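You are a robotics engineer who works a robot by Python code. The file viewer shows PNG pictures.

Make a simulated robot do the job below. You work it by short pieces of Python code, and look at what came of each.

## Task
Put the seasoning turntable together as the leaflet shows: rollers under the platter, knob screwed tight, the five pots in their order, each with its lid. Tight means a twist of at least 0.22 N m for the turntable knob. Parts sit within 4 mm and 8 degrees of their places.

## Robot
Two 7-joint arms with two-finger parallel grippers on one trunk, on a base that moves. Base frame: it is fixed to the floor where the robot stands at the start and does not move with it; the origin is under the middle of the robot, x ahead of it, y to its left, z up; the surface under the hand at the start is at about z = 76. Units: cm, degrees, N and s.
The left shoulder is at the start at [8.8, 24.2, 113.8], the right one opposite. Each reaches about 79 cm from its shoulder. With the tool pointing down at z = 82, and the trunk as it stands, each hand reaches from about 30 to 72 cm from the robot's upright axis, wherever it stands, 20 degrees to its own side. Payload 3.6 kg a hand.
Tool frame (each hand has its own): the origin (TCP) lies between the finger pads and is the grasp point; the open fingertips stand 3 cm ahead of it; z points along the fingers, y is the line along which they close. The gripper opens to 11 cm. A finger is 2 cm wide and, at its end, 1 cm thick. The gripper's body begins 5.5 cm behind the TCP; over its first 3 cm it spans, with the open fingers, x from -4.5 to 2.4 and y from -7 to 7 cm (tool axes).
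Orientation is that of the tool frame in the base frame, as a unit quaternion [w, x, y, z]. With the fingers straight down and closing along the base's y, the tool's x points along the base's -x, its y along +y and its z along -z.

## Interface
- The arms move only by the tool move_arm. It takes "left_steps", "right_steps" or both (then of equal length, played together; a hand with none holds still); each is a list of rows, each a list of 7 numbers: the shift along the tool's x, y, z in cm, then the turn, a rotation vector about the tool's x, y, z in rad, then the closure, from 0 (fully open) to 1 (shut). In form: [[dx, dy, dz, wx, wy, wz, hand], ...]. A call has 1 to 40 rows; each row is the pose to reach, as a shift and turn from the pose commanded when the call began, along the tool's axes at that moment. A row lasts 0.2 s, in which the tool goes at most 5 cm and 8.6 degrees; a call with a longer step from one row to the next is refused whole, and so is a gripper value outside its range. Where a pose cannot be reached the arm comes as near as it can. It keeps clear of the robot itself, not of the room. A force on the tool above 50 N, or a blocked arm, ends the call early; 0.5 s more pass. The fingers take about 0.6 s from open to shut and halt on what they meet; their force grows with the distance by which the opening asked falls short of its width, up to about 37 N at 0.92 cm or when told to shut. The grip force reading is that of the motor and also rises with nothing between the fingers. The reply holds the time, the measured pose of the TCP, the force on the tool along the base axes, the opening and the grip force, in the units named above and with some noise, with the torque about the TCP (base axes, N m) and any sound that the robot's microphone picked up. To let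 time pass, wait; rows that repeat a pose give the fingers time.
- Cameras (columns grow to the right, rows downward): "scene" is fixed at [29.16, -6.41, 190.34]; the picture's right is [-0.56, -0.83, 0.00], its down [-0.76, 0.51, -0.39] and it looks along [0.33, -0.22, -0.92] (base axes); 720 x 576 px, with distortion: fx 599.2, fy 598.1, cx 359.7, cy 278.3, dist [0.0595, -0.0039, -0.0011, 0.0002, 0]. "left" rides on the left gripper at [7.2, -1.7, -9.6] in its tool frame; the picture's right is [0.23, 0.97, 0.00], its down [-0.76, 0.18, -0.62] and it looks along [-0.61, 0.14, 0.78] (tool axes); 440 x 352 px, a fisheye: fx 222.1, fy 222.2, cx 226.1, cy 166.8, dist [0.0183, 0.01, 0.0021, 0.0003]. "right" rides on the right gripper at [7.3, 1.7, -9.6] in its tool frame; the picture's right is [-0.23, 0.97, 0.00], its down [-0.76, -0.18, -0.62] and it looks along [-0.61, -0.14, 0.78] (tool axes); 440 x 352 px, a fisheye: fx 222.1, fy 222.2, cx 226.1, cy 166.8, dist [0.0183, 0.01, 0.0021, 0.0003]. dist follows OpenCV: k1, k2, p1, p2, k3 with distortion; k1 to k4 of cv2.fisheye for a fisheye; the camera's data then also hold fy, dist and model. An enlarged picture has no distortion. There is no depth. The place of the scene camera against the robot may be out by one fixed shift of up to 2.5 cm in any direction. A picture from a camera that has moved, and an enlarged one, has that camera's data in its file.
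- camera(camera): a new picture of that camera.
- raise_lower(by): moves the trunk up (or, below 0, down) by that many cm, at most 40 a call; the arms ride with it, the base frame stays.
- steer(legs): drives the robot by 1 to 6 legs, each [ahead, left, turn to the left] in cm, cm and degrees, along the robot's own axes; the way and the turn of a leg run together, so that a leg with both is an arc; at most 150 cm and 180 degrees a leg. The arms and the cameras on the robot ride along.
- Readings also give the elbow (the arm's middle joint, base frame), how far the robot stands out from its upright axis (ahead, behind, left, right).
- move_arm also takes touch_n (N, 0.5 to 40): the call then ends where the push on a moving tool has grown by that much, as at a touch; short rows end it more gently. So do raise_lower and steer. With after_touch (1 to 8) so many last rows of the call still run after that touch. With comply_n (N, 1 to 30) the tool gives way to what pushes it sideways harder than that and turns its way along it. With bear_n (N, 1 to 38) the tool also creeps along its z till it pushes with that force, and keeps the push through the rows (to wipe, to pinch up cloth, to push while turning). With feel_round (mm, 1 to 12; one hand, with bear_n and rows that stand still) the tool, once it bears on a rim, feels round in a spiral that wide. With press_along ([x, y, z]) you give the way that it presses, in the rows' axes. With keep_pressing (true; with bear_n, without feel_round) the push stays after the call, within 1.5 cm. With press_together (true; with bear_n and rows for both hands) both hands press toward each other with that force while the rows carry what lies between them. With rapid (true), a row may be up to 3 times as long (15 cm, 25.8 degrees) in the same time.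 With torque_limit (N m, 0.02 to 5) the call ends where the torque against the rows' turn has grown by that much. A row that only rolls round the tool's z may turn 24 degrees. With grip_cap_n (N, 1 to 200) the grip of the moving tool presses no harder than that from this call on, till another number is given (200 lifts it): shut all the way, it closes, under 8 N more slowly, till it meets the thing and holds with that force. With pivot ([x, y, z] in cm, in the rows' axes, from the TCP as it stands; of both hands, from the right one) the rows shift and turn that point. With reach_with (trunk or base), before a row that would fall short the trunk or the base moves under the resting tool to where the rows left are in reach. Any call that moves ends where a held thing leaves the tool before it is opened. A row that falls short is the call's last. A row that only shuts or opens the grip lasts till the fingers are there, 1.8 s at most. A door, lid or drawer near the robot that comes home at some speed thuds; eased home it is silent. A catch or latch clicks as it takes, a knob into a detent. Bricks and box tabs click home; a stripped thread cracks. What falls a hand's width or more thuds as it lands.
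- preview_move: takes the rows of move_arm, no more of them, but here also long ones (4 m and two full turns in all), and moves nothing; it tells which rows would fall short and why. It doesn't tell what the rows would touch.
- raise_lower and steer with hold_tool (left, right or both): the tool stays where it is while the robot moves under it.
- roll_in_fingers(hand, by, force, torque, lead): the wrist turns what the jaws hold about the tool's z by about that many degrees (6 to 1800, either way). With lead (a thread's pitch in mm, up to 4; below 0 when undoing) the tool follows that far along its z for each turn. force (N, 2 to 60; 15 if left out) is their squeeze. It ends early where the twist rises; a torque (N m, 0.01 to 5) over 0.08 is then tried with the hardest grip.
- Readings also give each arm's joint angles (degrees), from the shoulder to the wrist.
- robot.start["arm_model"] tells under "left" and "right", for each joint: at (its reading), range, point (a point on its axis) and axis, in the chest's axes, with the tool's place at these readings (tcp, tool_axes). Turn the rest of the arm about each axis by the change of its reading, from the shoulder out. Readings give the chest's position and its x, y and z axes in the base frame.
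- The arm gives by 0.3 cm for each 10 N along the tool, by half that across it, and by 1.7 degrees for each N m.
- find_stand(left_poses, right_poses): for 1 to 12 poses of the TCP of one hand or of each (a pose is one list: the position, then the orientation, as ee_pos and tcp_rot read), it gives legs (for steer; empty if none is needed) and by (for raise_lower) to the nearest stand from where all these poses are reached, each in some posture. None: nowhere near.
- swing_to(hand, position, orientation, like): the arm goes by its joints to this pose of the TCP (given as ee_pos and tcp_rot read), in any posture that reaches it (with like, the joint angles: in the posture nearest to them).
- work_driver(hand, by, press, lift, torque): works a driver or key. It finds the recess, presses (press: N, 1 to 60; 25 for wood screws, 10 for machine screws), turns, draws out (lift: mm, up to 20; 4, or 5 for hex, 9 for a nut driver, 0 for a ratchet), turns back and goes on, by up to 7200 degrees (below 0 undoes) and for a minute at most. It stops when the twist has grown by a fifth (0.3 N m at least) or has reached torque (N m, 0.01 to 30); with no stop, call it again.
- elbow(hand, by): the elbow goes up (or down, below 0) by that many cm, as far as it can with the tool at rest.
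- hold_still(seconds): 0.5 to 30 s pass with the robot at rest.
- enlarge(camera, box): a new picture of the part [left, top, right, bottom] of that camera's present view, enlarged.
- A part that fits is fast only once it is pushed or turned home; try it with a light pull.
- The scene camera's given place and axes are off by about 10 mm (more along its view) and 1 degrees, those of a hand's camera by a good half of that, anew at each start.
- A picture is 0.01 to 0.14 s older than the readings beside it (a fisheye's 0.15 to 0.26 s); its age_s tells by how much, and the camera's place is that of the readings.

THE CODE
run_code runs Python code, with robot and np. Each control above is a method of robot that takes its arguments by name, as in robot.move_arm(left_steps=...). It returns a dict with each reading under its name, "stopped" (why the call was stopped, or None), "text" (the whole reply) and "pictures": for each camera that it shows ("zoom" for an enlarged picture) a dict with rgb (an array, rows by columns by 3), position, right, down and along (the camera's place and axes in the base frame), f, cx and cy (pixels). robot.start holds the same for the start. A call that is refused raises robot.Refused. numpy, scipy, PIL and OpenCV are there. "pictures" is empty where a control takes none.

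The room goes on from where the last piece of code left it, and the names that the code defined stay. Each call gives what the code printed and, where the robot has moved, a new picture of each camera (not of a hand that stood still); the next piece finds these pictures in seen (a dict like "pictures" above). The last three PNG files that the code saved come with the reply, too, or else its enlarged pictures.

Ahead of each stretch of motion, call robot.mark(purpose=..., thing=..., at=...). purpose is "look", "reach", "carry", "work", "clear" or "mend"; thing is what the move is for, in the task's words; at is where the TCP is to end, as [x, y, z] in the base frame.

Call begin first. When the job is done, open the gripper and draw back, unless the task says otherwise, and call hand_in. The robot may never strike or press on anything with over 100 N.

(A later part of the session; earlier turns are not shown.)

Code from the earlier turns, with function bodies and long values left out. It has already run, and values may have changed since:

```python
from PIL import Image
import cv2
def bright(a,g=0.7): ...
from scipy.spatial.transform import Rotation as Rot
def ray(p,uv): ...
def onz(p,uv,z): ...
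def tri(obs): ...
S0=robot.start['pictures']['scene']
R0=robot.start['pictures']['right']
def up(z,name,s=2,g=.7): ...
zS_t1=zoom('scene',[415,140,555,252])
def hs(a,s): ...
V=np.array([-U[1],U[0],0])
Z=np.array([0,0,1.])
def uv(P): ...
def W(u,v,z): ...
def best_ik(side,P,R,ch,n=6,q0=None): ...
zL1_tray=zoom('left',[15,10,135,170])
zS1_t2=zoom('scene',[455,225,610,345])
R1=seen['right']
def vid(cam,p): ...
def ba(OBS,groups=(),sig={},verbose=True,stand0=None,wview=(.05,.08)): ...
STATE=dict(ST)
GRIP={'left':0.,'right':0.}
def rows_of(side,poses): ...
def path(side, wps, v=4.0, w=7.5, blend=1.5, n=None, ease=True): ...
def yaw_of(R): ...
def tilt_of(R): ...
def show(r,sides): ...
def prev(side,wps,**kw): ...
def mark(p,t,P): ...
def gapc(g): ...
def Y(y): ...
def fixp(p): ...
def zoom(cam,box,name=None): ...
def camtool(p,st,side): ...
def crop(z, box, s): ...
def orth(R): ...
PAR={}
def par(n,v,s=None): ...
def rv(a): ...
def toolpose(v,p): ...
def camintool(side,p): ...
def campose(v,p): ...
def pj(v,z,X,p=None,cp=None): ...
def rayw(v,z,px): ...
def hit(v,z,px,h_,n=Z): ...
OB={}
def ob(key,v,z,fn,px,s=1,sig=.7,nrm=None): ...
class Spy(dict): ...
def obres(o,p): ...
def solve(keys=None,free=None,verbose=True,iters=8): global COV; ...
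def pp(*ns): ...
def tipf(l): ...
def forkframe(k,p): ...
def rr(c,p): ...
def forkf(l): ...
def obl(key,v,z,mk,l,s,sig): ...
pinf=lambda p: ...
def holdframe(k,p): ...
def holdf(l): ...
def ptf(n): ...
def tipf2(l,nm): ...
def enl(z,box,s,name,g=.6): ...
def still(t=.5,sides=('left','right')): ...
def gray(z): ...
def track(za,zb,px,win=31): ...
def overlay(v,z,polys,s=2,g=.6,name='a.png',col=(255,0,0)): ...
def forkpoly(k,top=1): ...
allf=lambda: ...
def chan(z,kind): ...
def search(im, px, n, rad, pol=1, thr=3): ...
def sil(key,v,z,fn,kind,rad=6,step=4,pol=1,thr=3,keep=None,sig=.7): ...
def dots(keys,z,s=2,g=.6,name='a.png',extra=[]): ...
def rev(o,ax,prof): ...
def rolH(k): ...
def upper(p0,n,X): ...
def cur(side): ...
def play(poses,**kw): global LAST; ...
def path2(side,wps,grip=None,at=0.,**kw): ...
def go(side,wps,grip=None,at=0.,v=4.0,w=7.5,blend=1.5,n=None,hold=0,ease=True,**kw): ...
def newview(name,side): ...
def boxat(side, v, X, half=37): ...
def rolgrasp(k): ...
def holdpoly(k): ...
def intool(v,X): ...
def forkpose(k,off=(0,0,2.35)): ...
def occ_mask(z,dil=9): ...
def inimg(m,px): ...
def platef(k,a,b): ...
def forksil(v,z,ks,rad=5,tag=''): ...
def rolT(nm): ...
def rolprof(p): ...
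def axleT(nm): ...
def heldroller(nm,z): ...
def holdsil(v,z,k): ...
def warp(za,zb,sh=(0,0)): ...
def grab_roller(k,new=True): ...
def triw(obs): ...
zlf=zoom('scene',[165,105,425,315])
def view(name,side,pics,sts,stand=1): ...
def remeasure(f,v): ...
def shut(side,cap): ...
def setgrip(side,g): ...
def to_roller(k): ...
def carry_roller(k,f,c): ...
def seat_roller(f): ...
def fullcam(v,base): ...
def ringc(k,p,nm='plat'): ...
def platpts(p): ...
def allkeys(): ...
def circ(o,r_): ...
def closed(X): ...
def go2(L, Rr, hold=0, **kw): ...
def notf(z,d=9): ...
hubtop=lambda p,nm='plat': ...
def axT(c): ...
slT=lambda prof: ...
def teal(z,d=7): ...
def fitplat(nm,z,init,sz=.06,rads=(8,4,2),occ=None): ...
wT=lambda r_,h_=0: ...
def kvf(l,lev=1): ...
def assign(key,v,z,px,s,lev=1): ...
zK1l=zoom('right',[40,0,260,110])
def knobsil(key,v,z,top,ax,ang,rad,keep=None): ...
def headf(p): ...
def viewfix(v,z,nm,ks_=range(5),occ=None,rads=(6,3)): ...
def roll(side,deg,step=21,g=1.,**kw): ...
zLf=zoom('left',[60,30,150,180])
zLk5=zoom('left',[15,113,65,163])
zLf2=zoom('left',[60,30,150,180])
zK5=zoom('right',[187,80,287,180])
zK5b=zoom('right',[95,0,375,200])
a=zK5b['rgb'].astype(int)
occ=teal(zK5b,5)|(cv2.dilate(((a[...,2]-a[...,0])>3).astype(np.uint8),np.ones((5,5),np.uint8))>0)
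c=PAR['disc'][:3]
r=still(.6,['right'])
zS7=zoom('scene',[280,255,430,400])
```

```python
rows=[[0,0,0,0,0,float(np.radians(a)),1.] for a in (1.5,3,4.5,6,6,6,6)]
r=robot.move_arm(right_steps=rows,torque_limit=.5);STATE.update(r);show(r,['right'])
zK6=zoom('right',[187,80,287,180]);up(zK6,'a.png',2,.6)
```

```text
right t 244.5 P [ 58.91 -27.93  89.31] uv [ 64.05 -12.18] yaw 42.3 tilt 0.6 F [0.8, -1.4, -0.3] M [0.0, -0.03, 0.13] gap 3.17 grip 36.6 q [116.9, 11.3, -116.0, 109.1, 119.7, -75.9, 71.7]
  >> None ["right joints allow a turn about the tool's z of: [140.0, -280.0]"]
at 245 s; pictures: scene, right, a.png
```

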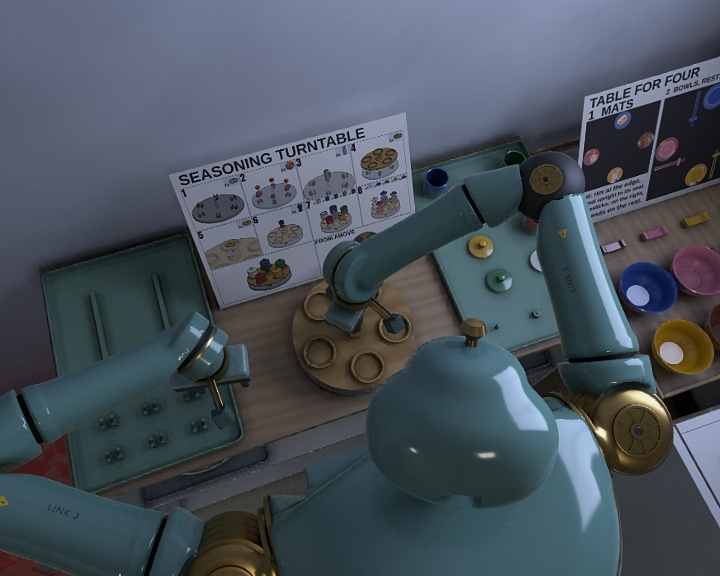

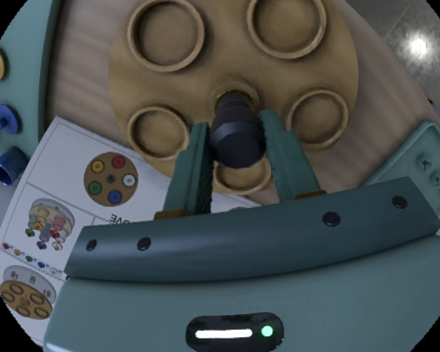

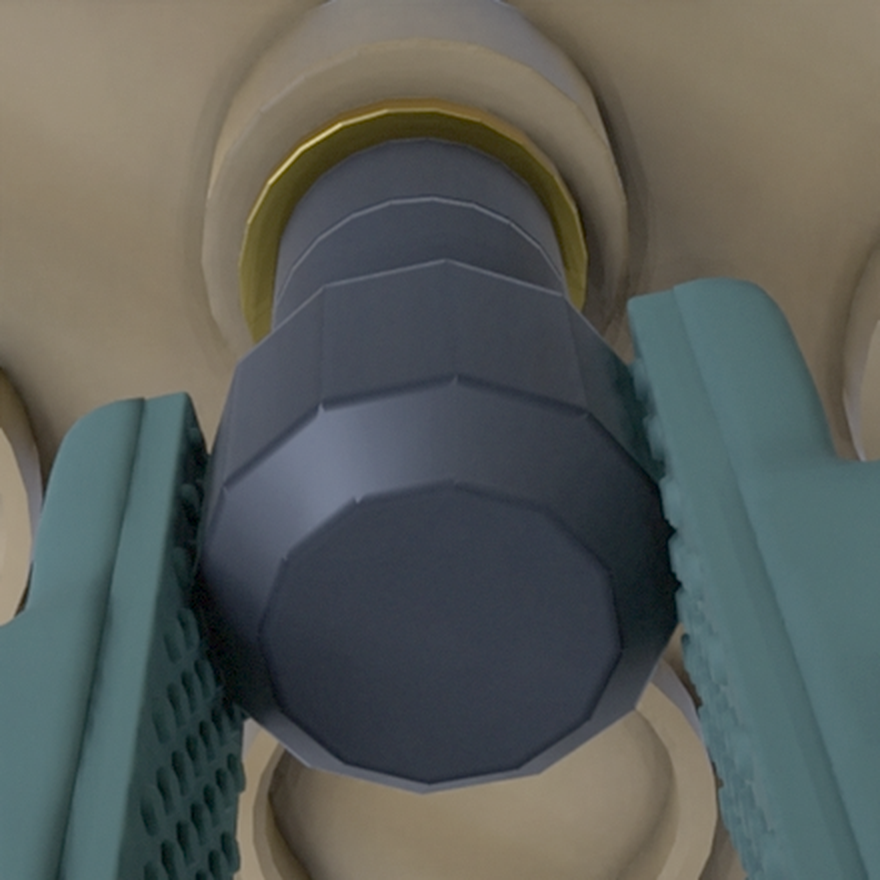

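```python
zS8=zoom('scene',[280,255,430,400]);fitplat('platD',zS8,PAR['platD'].copy(),.02)
r=still(.6,['right']);m0=r['right_moment'][2]
r=roll('right',30,step=.75,bear_n=10,torque_limit=float(.35-max(m0,0)))
print(r['text'].split('\n')[-3:])
zS8=zoom('scene',[280,255,430,400]);fitplat('platD',zS8,PAR['platD'].copy(),.02)
```

```text
platD [58.92, -28.071, 80.76, 165.698] +- [0.01, 0.01, 0.02, 0.04]
off pin (uv) [ 0.03 -0.  ]
right t 245.1 P [ 58.91 -27.93  89.31] uv [ 64.05 -12.18] yaw 42.1 tilt 0.6 F [0.1, -1.9, 0.2] M [0.02, -0.03, 0.05] gap 3.17 grip 36.6 q [116.9, 11.3, -116.0, 109.1, 119.7, -75.9, 71.8]
right t 253.7 P [ 58.91 -27.95  89.3 ] uv [ 64.05 -12.2 ] yaw 27.1 tilt 0.6 F [-2.1, -0.7, 1.0] M [-0.03, 0.08, -0.09] gap 3.17 grip 36.6 q [118.8, 10.4, -118.2, 109.0, 120.5, -72.9, 85.1]
  >> stopped in row 22 (right hand): the torque grew by the amount asked; the commanded pose is now the measured one ["right joints allow a turn about the tool's z of: [120.0, -300.0]", 'stopped in row 22 (right hand): the torque grew by the amount asked; the commanded pose is now the measured one']
['chest position: [26.46, -17.93, 113.79]', 'chest axes: [[0.9507, -0.2413, -0.1946], [0.2461, 0.9693, 0.0], [0.1886, -0.0479, 0.9809]]', 'stopped in row 22 (right hand): the torque grew by the amount asked; the commanded pose is now the measured one']
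platD [58.92, -28.068, 80.764, 165.688] +- [0.01, 0.01, 0.02, 0.05]
off pin (uv) [0.03 0.  ]
at 254 s; pictures: scene, right, b.png
```

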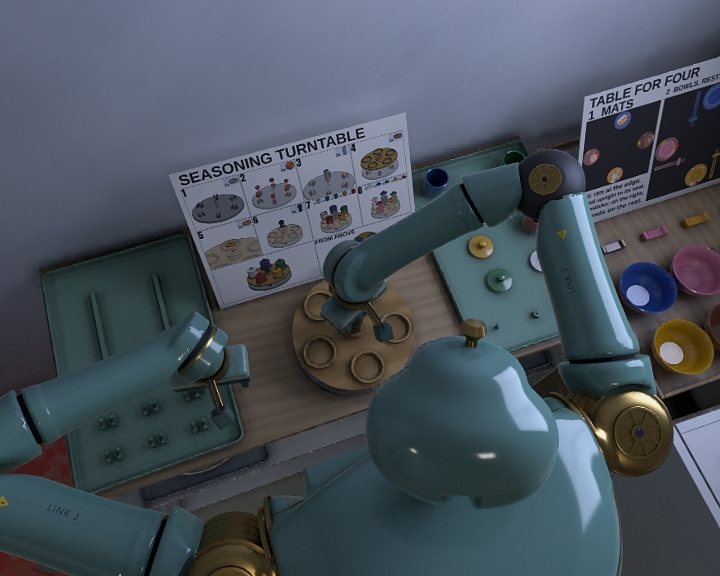

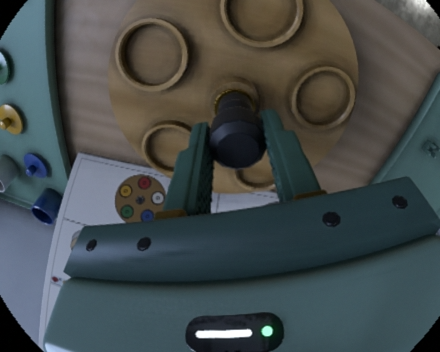

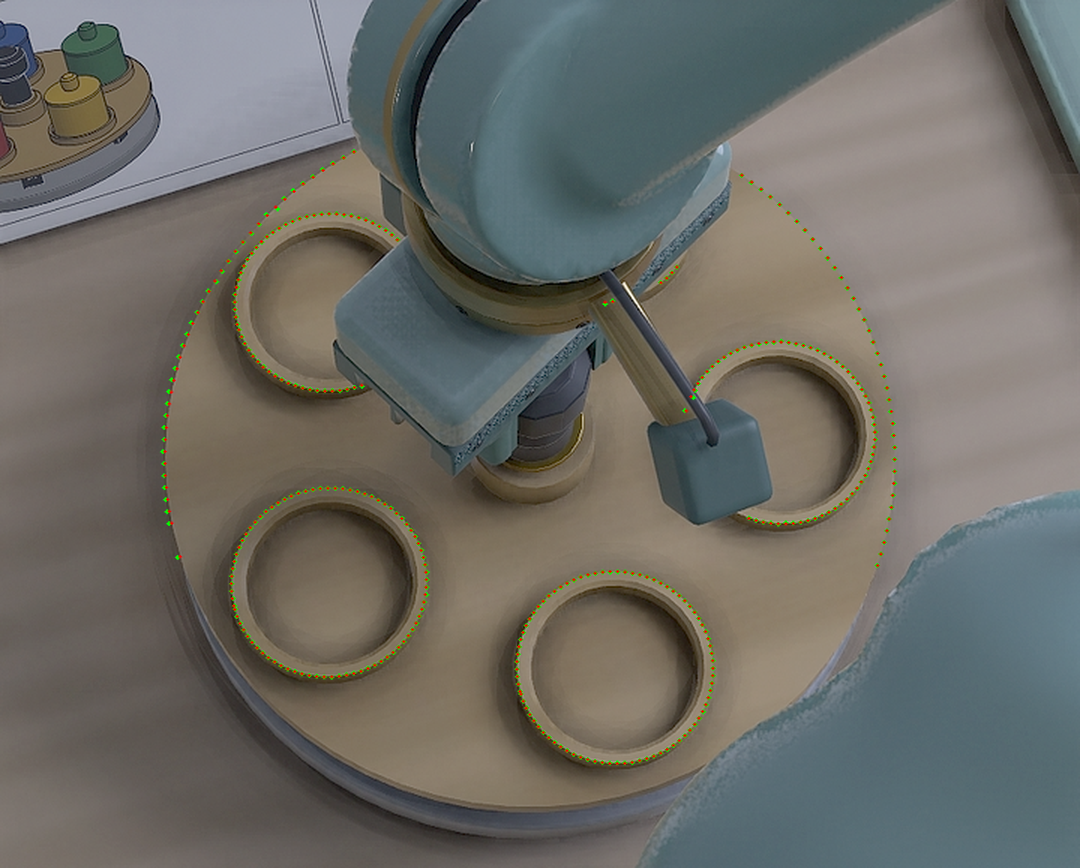

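```python
zq=zoom('scene',[540,40,720,250]);up(zq,'a.png',1.5,.6)
Image.fromarray(bright(R1['rgb'],.6)).resize((1320,1056),Image.LANCZOS).save('b.png')
Sc=fullcam('S',S0)
print('wall foot',[uv(a) for a in onz(Sc,[[0,419],[55,398]],0)])
print('table back',[uv(a) for a in onz(Sc,[[40,268],[520,136]],76)])
```

```text
wall foot [array([95.99, 87.91,  0.  ]), array([97.06, 72.04,  0.  ])]
table back [array([97.8 , 42.16, 76.  ]), array([ 96.88, -63.45,  76.  ])]
at 254 s; pictures: a.png, b.png
```

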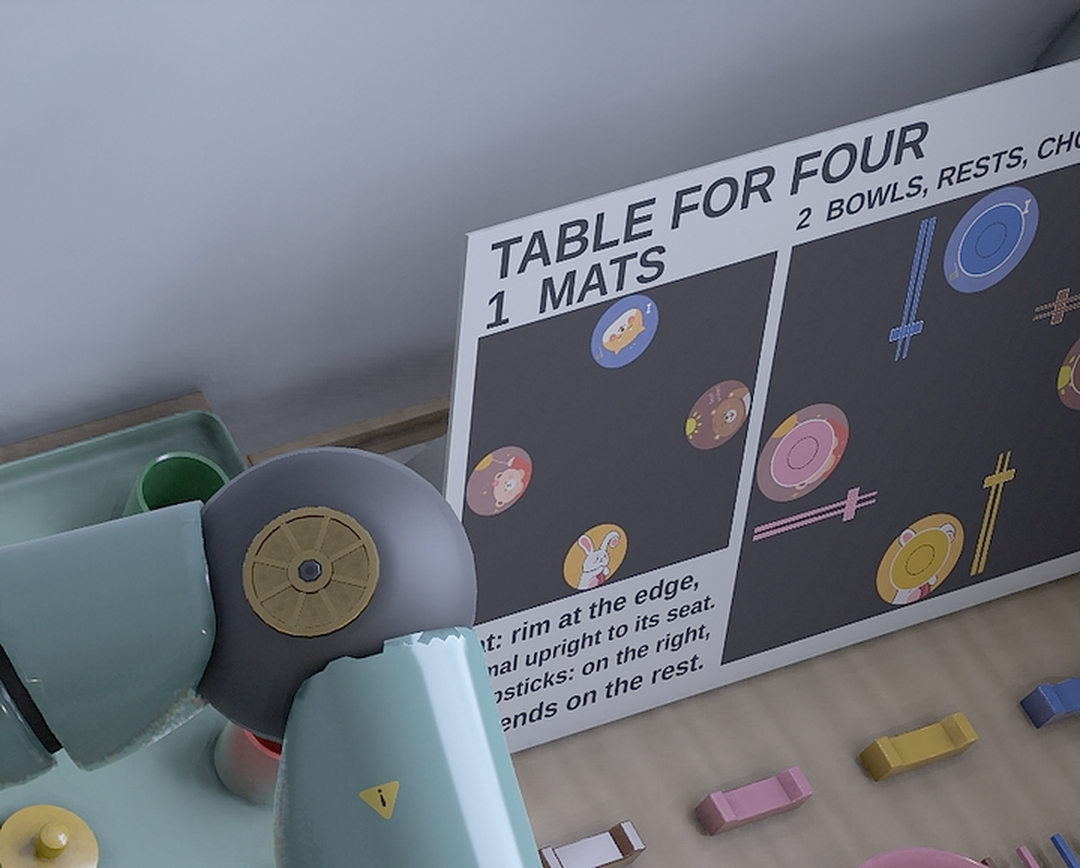

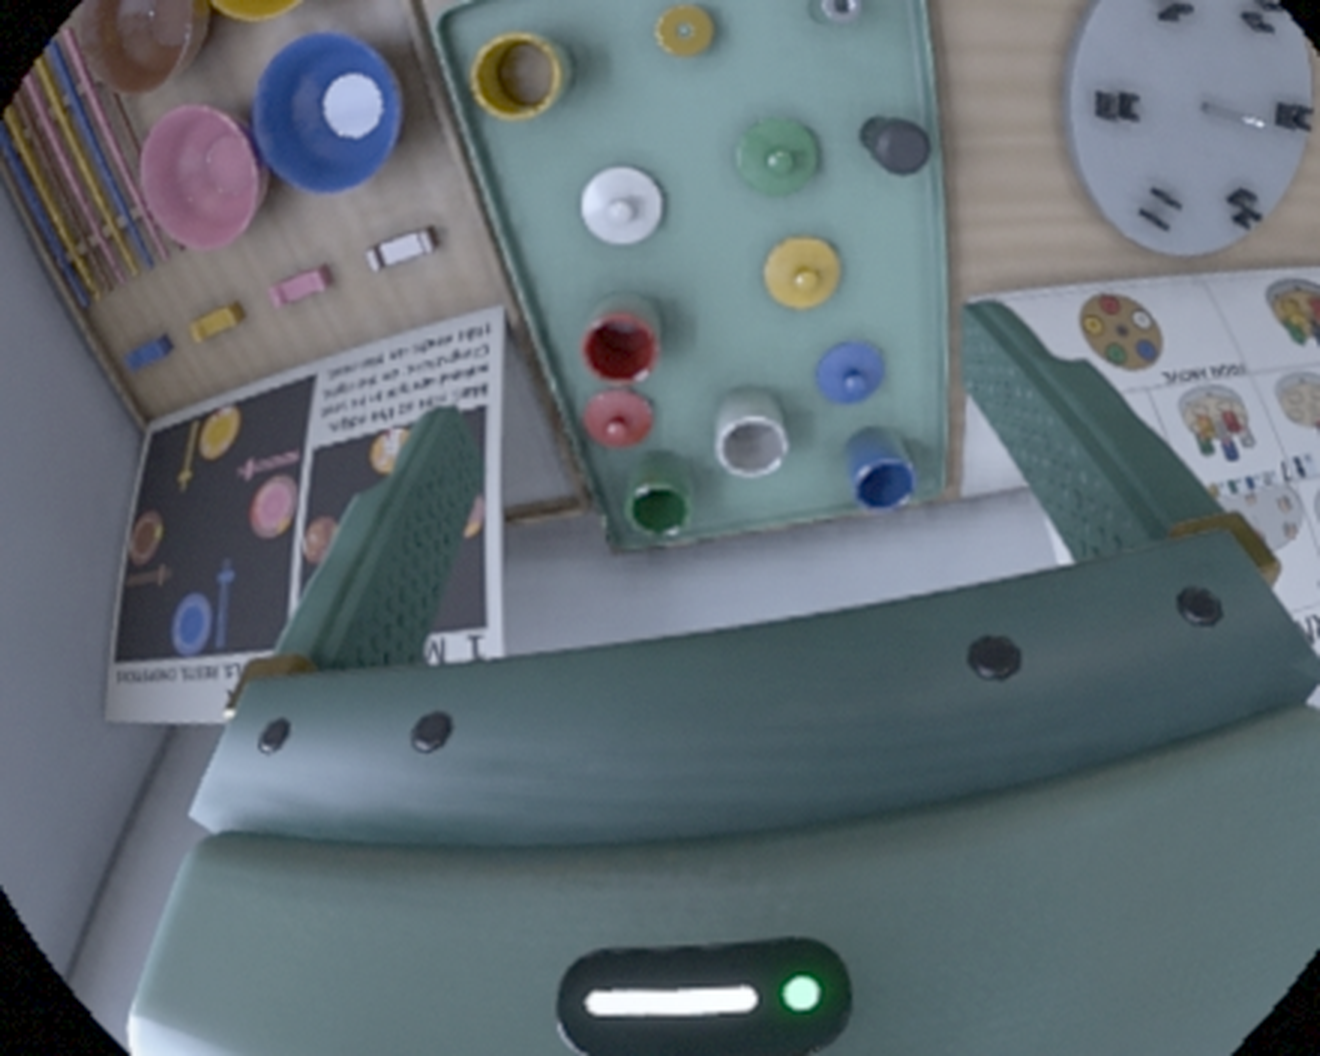

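```python
R1c=fullcam('R2',R0)
print('pig',uv(triw([('S',zq,hs((500,481),1.5)),('L1',zL1_tray,hs((329,992),2.5))])),'rabbit',uv(triw([('S',zq,hs((596,556),1.5)),('L1',zL1_tray,hs((286,911),2.5))])))
bl,e=tri([(Sc,(572,228)),(R1c,hs((503,307),3))]);print('bottom left',uv(bl),e)
d1=ray(R1c,hs((503,307),3))[0];d2=ray(R1c,hs((503,655),3))[0];n=np.cross(d1,d2);n/=np.linalg.norm(n)
print('top left',uv(hit('S',zq,hs((468,233),1.5),R1c['position']@n,n)))
d1=ray(R1c,hs((968,298),3))[0];d2=ray(R1c,hs((1060,560),3))[0];n=np.cross(d1,d2);n/=np.linalg.norm(n)
print('own leaflet top right',uv(hit('S',zlf,(663,20),R1c['position']@n,n)))
print('own leaflet bottom right',uv(triw([('S',zlf,(700,399)),('K1',zK1l,hs((653,1013),2.5))])),'stand foot',uv(hit('K1',zK1l,hs((158,1048),2.5),76)))
PAR['potz'][:]=81.25;par('potr',[2.4]);par('lidr',[2.45]);par('lidh',[1.55])
pc=lambda n:(lambda p:circ(np.r_[p['pot_'+n],p['potz']],p['potr'][0]))
lc=lambda n:(lambda p:circ(np.r_[p['lid_'+n],p['lidz']-p['lidh']],p['lidr'][0]))
overlay('S',zS_t1,[closed(pc(n)(PAR)) for n in 'bwgr']+[closed(lc(n)(PAR)) for n in 'bry'],1.5)
overlay('K1',zK1l,[closed(pc(n)(PAR)) for n in 'b']+[closed(lc(n)(PAR)) for n in 'bgy'],2.2,name='b.png')
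for n in 'wbgyr': print(n,uv(np.r_[PAR['pot_'+n],0])[:2],uv(np.r_[PAR['lid_'+n],0])[:2])
P0,R0_=cur('right')
for n,yw in(('w',0),('b',0),('b',90),('g',0),('g',-20)):
    Pp=np.r_[PAR['pot_'+n],82];print(n,yw,end=' ');prev('right',[(P0+Z*5,None),(W(70,-42,92),Y(yw)),(Pp+Z*8,Y(yw)),(Pp,Y(yw))])
```

```text
pig [ 81.27 -68.62  87.03] rabbit [ 78.26 -74.62  81.92]
bottom left [ 73.62 -66.58  71.43] [np.float64(0.015787875779506994), np.float64(0.015787875779509464)]
top left [ 88.93 -66.77  97.  ]
own leaflet top right [ 92.46 -31.41 102.46]
own leaflet bottom right [ 77.64 -31.35  76.2 ] stand foot [ 97.09 -31.35  76.  ]
w [ 84.31 -49.04] [ 66.76 -54.27]
b [ 89.81 -39.64] [ 82.05 -40.88]
g [ 88.54 -56.78] [ 65.57 -44.05]
y [ 56.8  -57.54] [ 73.71 -43.52]
r [ 74.99 -56.2 ] [ 82.41 -58.58]
w 0 every row is in reach
b 0 every row is in reach
b 90 every row is in reach
g 0 right hand would fall short: row 17, 18, 19 (row 17: the arm is stretched; short by 1.9 cm and 0.0 degrees; the last pose is in reach with the trunk moved by -15.0 cm; with reach_with the robot looks for a place from which the rows are in reach)
g -20 right hand would fall short: row 17, 18, 19 (row 17: the arm is stretched; short by 1.9 cm and 0.0 degrees; the last pose is in reach with the trunk moved by -15.0 cm; with reach_with the robot looks for a place from which the rows are in reach)
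at 254 s; pictures: scene, a.png, b.png
```

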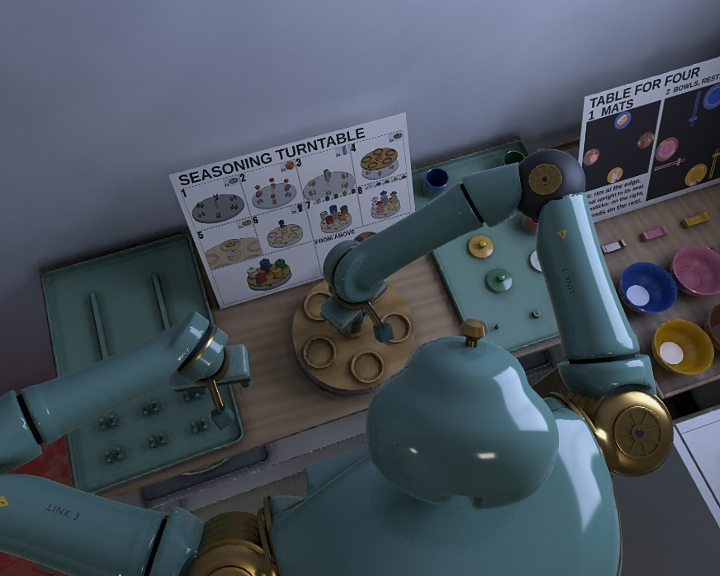

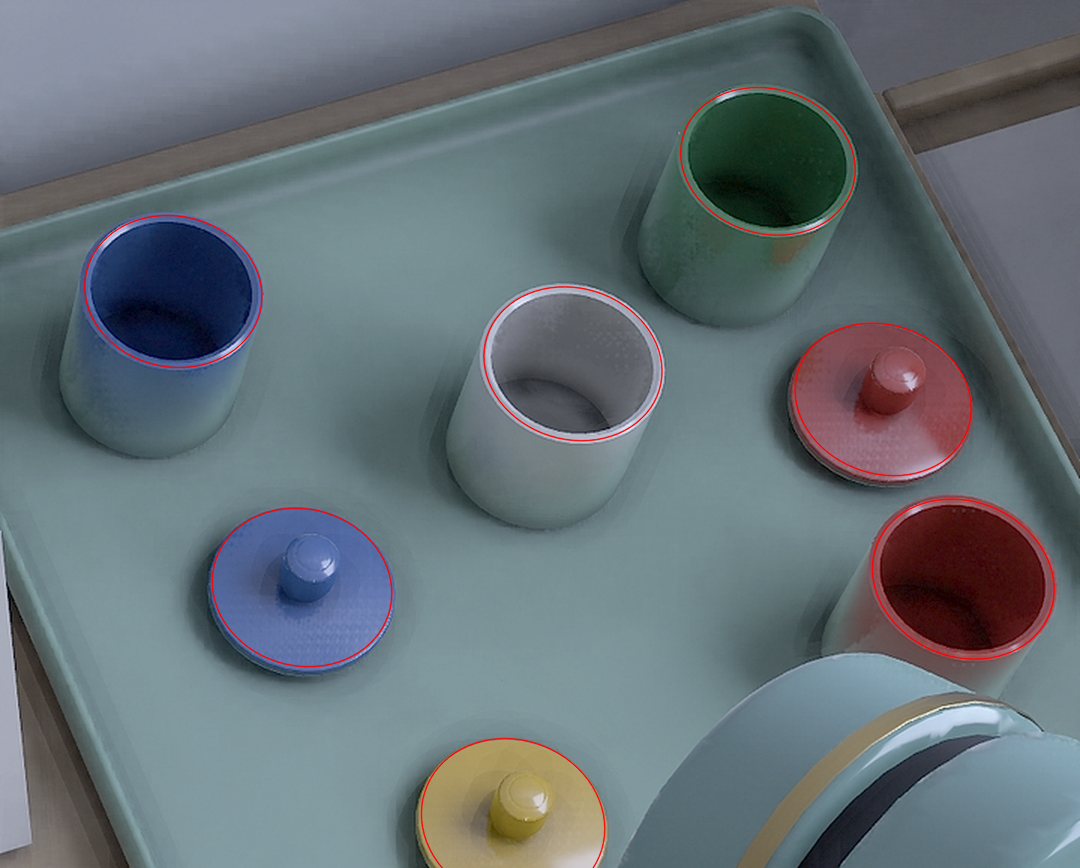

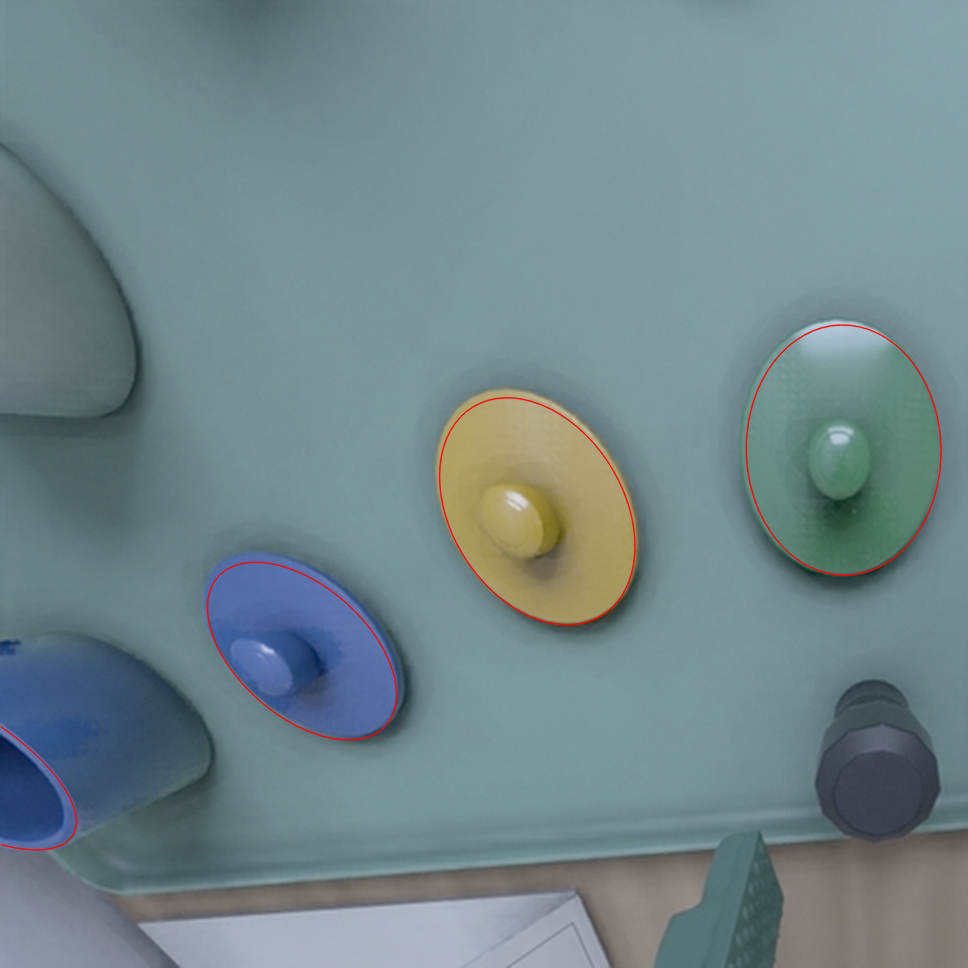

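```python
newview('K7','right');Pt,Rt=toolpose('K7',PAR)
bx=lambda z_:Pt+np.array([[2.4,7,z_],[2.4,-7,z_],[-4.5,-7,z_],[-4.5,7,z_],[2.4,7,z_]])@Rt.T
overlay('S',zS8,[bx(-5.5),bx(-8.5)],1.5,name='c.png')
# wall corner
P1_,d1=rayw('S',zq,hs((1060,35),1.5));d2=ray(R1c,hs((120,850),3));t=np.linalg.lstsq(np.c_[d1[0,:2],-d2[0,:2]],(R1c['position']-P1_)[:2],rcond=None)[0];print('room corner',uv(P1_+t[0]*d1[0]))
PAR['potr'][:]=2.47;PAR['lidr'][:]=2.52;PAR['lidh'][:]=1.65
CH=dict(b='blue',g='green',y='yellow',r='red',w='blue')
zR2t=zn_=None
def upn(p0,n,X): return n[:,1]<.25
def dnn(p0,n,X): return n[:,1]>-.25
for rad in(4,2):
    for n in 'bwgr': sil('pS'+n,'S',zS_t1,pc(n),CH[n],rad,3,thr=1.5,keep=upn)
    sil('pSy','S',zS1_t2,pc('y'),'yellow',rad,3,thr=1.5,keep=upn)
    for n in 'bry': sil('lS'+n,'S',zS_t1,lc(n),CH[n],rad,3,thr=1.5,keep=upn)
    for n in 'gwy': sil('lS2'+n,'S',zS1_t2,lc(n),CH[n],rad,3,thr=1.5,keep=upn)
    for n in 'bgy': sil('lK1'+n,'K1',zK1l,lc(n),CH[n],rad+2,3,thr=1.5,keep=(lambda p0,n,X:n[:,0]<.2) if n!='g' else None)
    solve(allkeys(),verbose=rad==2)
pp('potz','potr','lidz','lidh','lidr','right')
dots([k for k in OB if k[:2] in('pS','lS') and k not in('pSy','lS2g','lS2w','lS2y')],zS_t1,1.5);dots(['lK1'+n for n in 'bgy'],zK1l,2.2,name='b.png')
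```

```text
room corner [  97.01 -110.33   87.14]
rms>1.5: {'pot_rR0328': 2.1, 'lid_bR0328': 1.8, 'knobS896': 2.6, 'knobR1832n': 2.2, 'fsC1C1': 1.9, 'fsA1A1': 2.1, 'plL2': 1.6, 'fsSp1B1': 1.6, 'rgK30': 1.5}
potz [81.225] +- [0.09]
potr [2.523] +- [0.01]
lidz [78.885] +- [0.07]
lidh [1.797] +- [0.04]
lidr [2.586] +- [0.01]
right [-0.701, 0.274, 0.38, -0.371, 0.13, -0.353] +- [0.02, 0.03, 0.04, 0.06, 0.06, 0.05]
at 254 s; pictures: c.png, a.png, b.png
```

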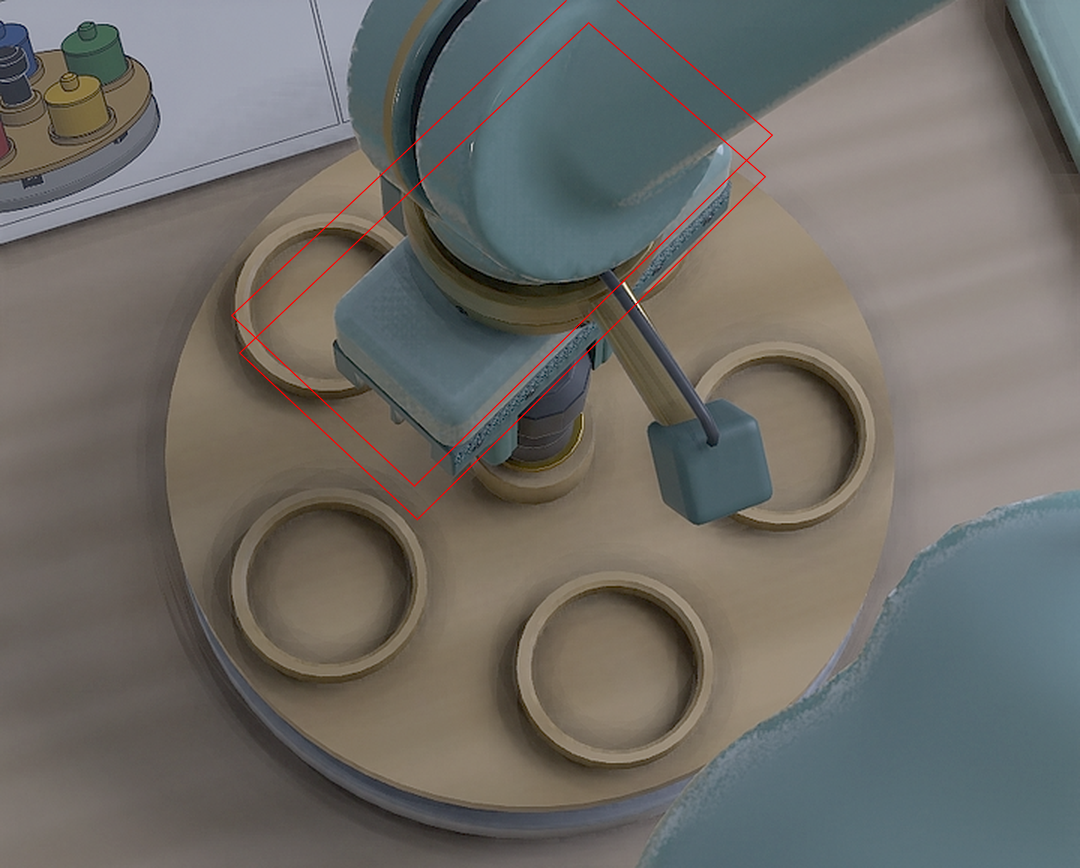

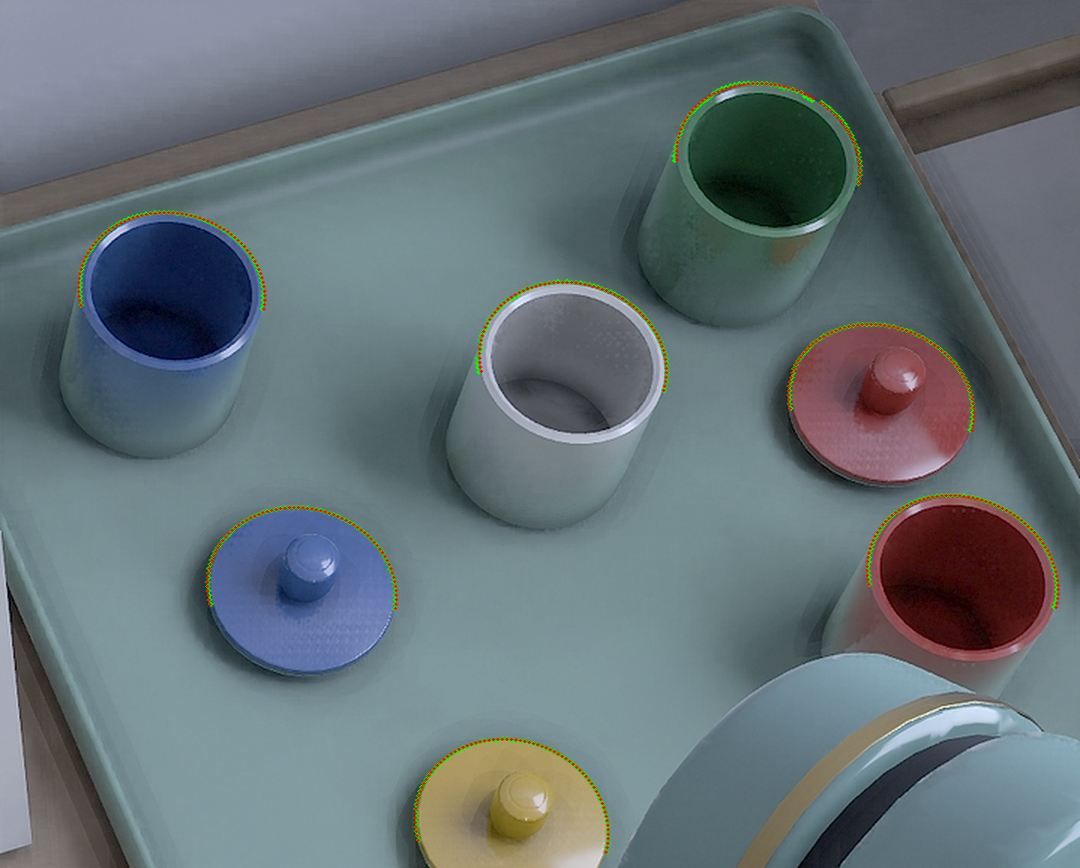

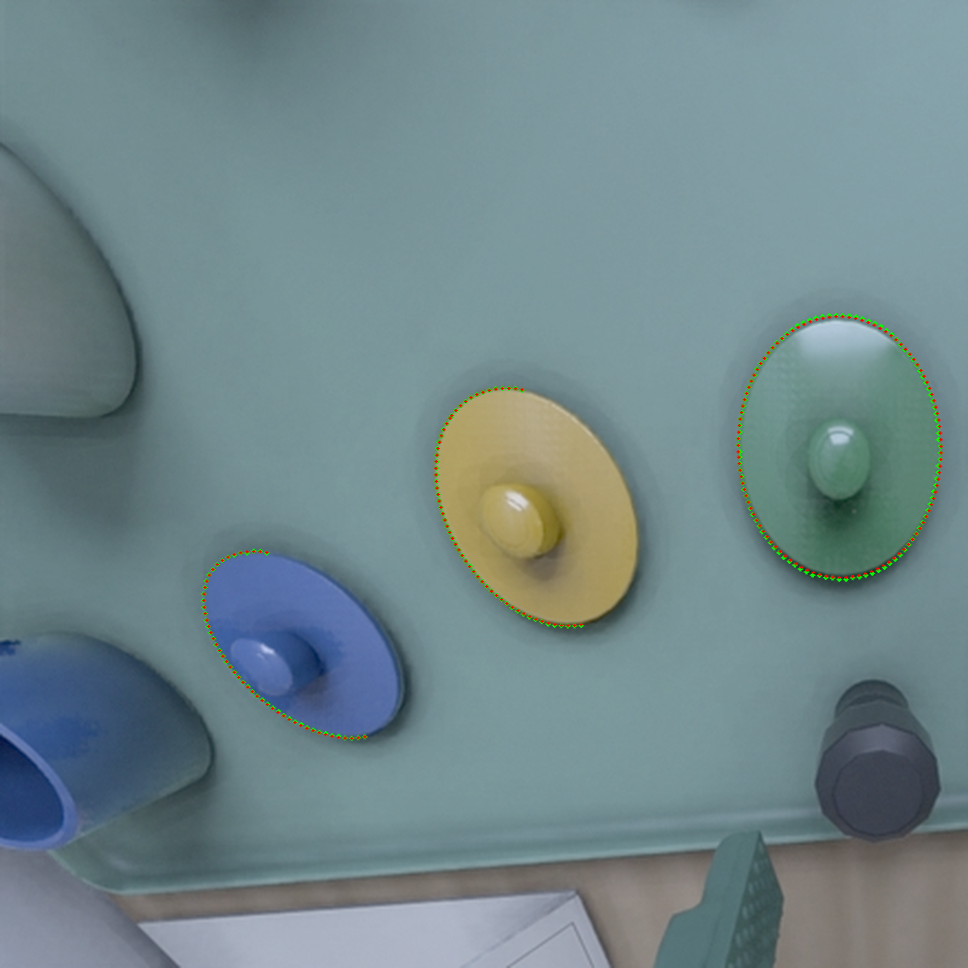

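```python
PAR['potr'][:]=2.5;PAR['lidr'][:]=2.55
def lean(yaw,t): return Y(yaw)@Rot.from_euler('y',-t,degrees=True).as_matrix()
print('lean z axis',uv(lean(0,14)[:,2]))
RING=dict(r=0,y=1,g=2,b=3,w=4);NAME=dict(r='red',y='yellow',g='green',b='blue',w='white')
def pottop(n): return np.r_[PAR['pot_'+n],PAR['potz']]
def look_pot(n):
    v='Pg'+n;newview(v,'right');T=pottop(n);z=zoom('right',boxat('right',v,T-Z*1.5,65));tm=teal(z,1)
    for rad in(16,6,3):
        sil('pg'+n,v,z,pc(n),CH[n],rad,5,thr=2,keep=lambda p0,nn,X:np.abs(intool(v,X)[:,1])<2.1);solve(['pg'+n],['v_'+v],verbose=False)
    c=intool(v,T);print('pot top in tool',c,PAR['v_'+v],'rms',np.std(obres(OB['pg'+n],PAR)).round(1))
    dots(['pg'+n],z,1.8,extra=[(v,closed(circ(T-Z*4.85,2.5)))]);return c
P0,R0_=cur('right');mark('clear','turntable knob',P0+Z*4);setgrip('right',gapc(7))
Pg=pottop('w')+Z*.7
Rw=[(P0+Z*4.2,R0_),(P0+Z*5-V*7,Y(18)),(W(76,-41,92),Y(0)),(Pg+Z*6,Y(0)),(Pg,Y(0))]
prev('right',Rw)
mark('reach','white pot',Pg)
r=go2(dict(wps=[(W(56,24,97),Y(0))]),dict(wps=Rw,blend=1.),hold=1)
c=look_pot('w')
zS9=zoom('scene',[280,255,430,400]);fitplat('platD',zS9,PAR['platD'].copy(),.02)
```

```text
lean z axis [ 0.24  0.   -0.97]
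right t 254.2 P [ 58.95 -28.    89.32] uv [ 64.11 -12.23] yaw 27.2 tilt 0.6 F [-0.4, -0.1, -0.1] M [-0.03, 0.02, 0.02] gap 6.99 grip 0.1 q [118.8, 10.4, -118.2, 108.9, 120.5, -72.9, 85.0]
  >> None ["right joints allow a turn about the tool's z of: [120.0, -300.0]"]
every row is in reach
left t 257.9 P [60.42  9.13 97.13] uv [56.17 24.07] yaw 0.2 tilt 0.4 F [-0.4, -0.7, -0.5] M [0.02, -0.03, -0.03] gap 5.98 grip 0.1 q [139.9, 87.6, -122.3, 139.4, -121.9, 113.5, -165.9]
right t 257.9 P [ 69.33 -68.86  82.01] uv [ 84.45 -49.16] yaw 0.5 tilt 0.1 F [0.5, -0.4, -0.6] M [-0.01, 0.02, -0.02] gap 6.99 grip 0.0 q [100.4, 40.6, -116.3, 57.5, 127.2, -79.4, 36.5]
  >> None ["left joints allow a turn about the tool's z of: [0.0, -330.0]", "right joints allow a turn about the tool's z of: [140.0, -210.0]"]
pot top in tool [0.06 0.06 0.91] [-0.02  0.    0.15 -0.02 -0.03 -0.  ] rms 0.2
platD [58.931, -28.073, 80.77, 165.698] +- [0.01, 0.01, 0.02, 0.05]
off pin (uv) [ 0.03 -0.  ]
at 258 s; pictures: scene, right, left, a.png, b.png
```

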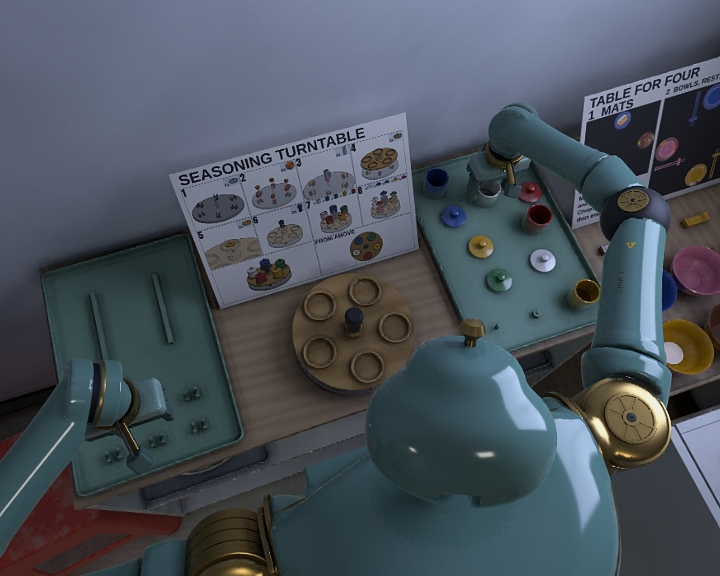

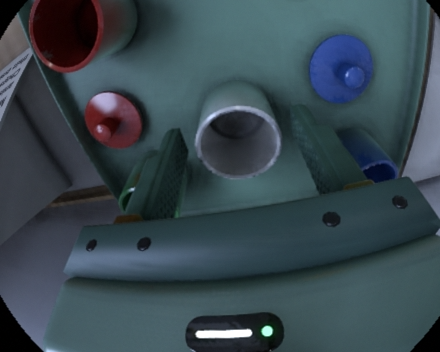

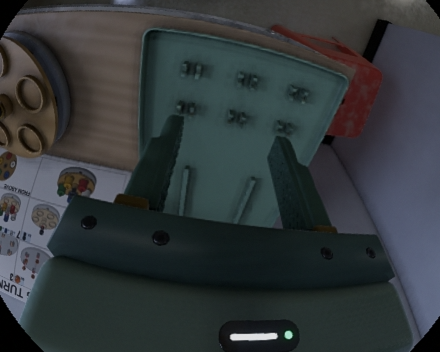

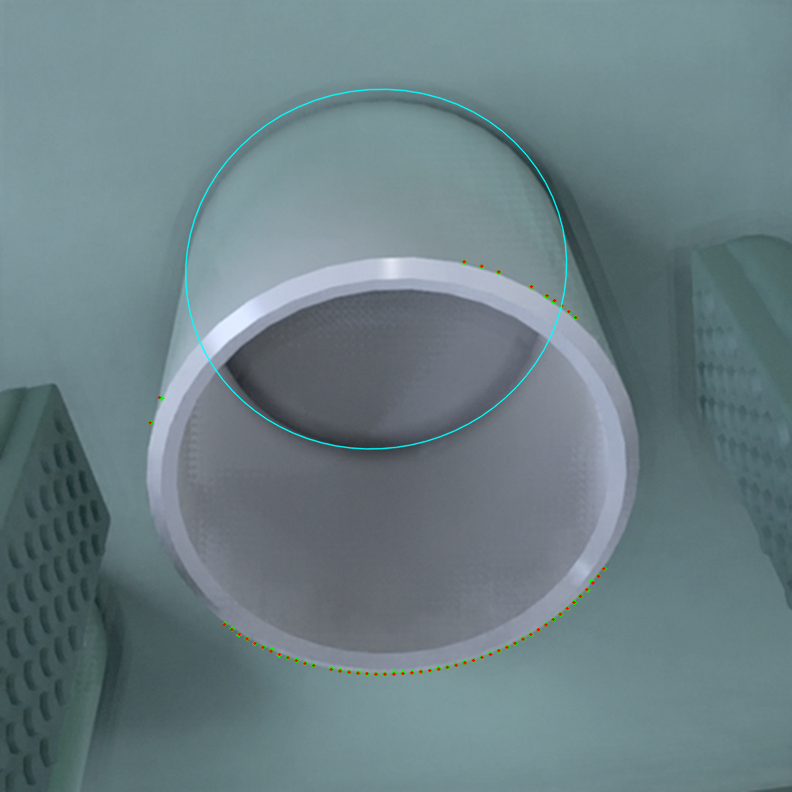

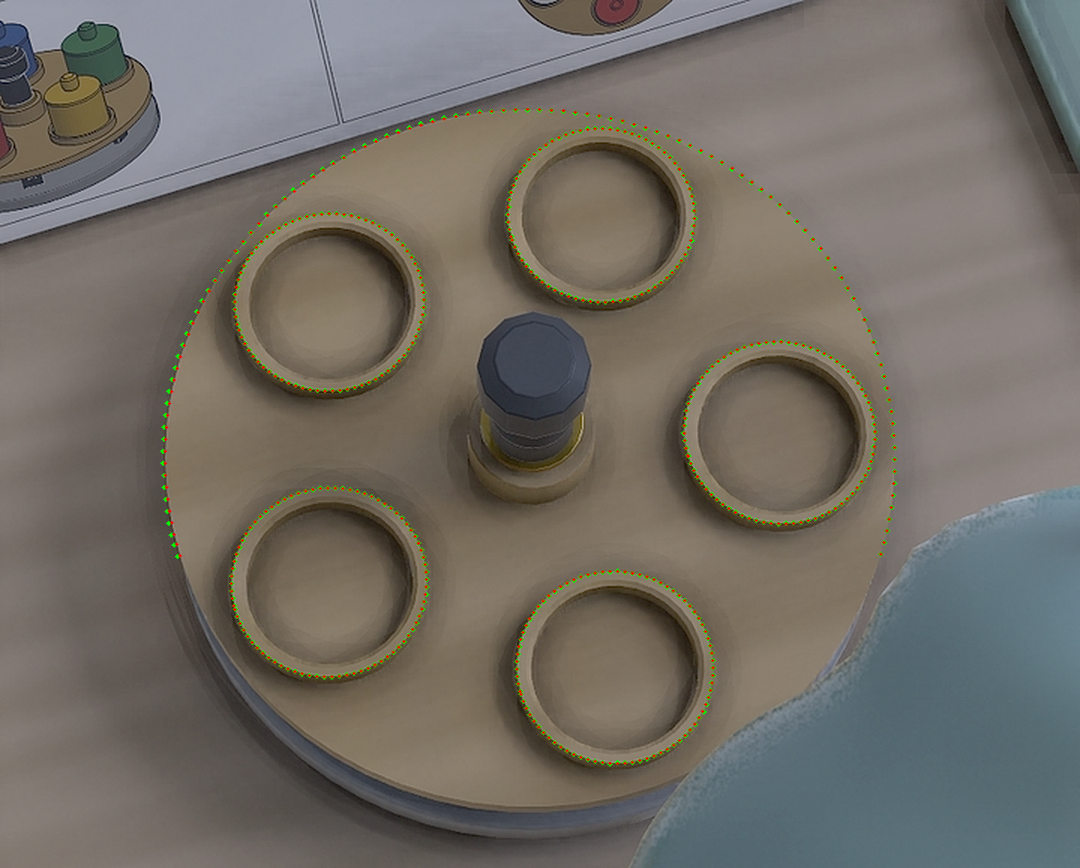

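```python
HELD={}
def carry_pot(n,c,via,Rp=None):
    Rp=Y(0) if Rp is None else Rp
    P0,R0_=cur('right');T=pottop(n);b=intool('Pg'+n,np.r_[T[:2],76.4]);b[1]=0;t=c.copy();t[1]=0
    r=shut('right',15);assert 4.6<r['right_finger_gap']<5.15
    HELD[n]=(t,b);rc=ringc(RING[n],PAR,'platD');Ph=rc+Z*.8-Rp@b
    mark('carry',NAME[n]+' pot',Ph-Z*1.65)
    go('right',[(P0+Z*3,R0_)]+[(a,Rp) for a in via]+[(Ph+Z*3.5,Rp),(Ph,Rp)],v=3.6,blend=1.,hold=2)
    look_ring(n,Rp)
def platmask(z):
    a=cv2.GaussianBlur(z['rgb'],(0,0),1.).astype(float);s=a.sum(2)+10;rb=(a[...,0]-a[...,2])/s;rg=(a[...,0]-a[...,1])/s
    bad=(rb<.035)|(rb>.25)|(rg<.01)|(rg>.12)
    return cv2.dilate(bad.astype(np.uint8),np.ones((7,7),np.uint8))>0
def look_ring(n,Rp):
    v='Pr'+n;newview(v,'right');z=zoom('right',[135,25,335,205]);zb=zoom('right',[60,0,410,205]);t,b=HELD[n];k=RING[n]
    occ=platmask(z)
    for rad in(10,4,3):
        sil('rg'+v,v,z,lambda p:circ(ringc(k,p,'platD'),p['ring'][0]),'gray',rad,3,pol=0,thr=1.2,keep=lambda p0,nn,X:(nn[:,1]<-.1)&~inimg(occ,p0));solve(['rg'+v],['v_'+v],verbose=False)
    nm='hp'+n;par(nm,t,[.15,.05,.04]);ax=(b-t)/np.linalg.norm(b-t)
    for rad in(8,3):
        sil(nm+'s','right',z,lambda p:rev(p[nm],ax,[(2.5,0)]),CH[n],rad,4,thr=2,keep=lambda p0,nn,X:np.abs(X[:,1])<2.0);solve([nm+'s'],[nm],verbose=False)
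    bb=PAR[nm]+b-t;HELD[n]=(PAR[nm].copy(),bb)
    d=intool(v,ringc(k,PAR,'platD'))-bb;print('view',PAR['v_'+v],'held',PAR[nm],'ring - bottom (tool)',d,'rms',[np.std(obres(OB[q],PAR)).round(1) for q in('rg'+v,nm+'s')])
    dots(['rg'+v,nm+'s'],z,2.2,name='b.png',extra=[('right',closed(rev(bb-ax*.12,ax,[(2.5,0)])))]+[(v,closed(circ(ringc(j,PAR,'platD'),3))) for j in range(5) if j!=k])
def seat_pot(n,Rp=None):
    Rp=Y(0) if Rp is None else Rp
    rc=ringc(RING[n],PAR,'platD');b=HELD[n][1];Pa=rc+Z*.55-Rp@b;Pt=rc-Z*PAR['psh'][1]-Rp@b
    mark('carry',NAME[n]+' pot',Pt)
    p=[(Pa,Rp,1.)]+[(Pa+(Pt-Z*.35-Pa)*s,Rp,1.) for s in np.linspace(0,1,7)[1:]]
    r=play({'right':p},touch_n=4);dz=cur('right')[0][2]-Pt[2];print('dz',round(dz,2))
    up(zoom('right',[150,35,320,205]),'c.png',1.6,.6);return dz
rc=ringc(4,PAR,'platD')
carry_pot('w',c,[W(81,-46,90),W(72,-34,95),W(65,-16,96.3),np.r_[rc[:2],96]])
```

```text
right t 259.4 P [ 69.32 -68.81  82.13] uv [ 84.43 -49.12] yaw 0.6 tilt 0.0 F [0.7, -0.7, 1.3] M [-0.07, -0.01, -0.02] gap 4.78 grip 15.1 q [100.5, 40.0, -117.7, 56.8, 128.0, -78.6, 36.2]
  >> None ["right joints allow a turn about the tool's z of: [140.0, -210.0]"]
right t 263.9 P [ 58.93 -20.02  87.81] uv [62.07 -4.52] yaw -0.2 tilt 0.3 F [-0.1, -0.2, -0.2] M [0.03, 0.01, 0.04] gap 4.78 grip 14.6 q [119.3, -5.0, -119.5, 100.1, 123.3, -67.7, 115.3]
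  >> None ["right joints allow a turn about the tool's z of: [90.0, -330.0]"]
view [-0.14 -0.19  0.13 -0.01  0.04  0.  ] held [ 0.05 -0.02  0.82] ring - bottom (tool) [ 0.32 -0.11  0.63] rms [np.float64(1.1), np.float64(0.3)]
at 264 s; pictures: scene, right, b.png
```

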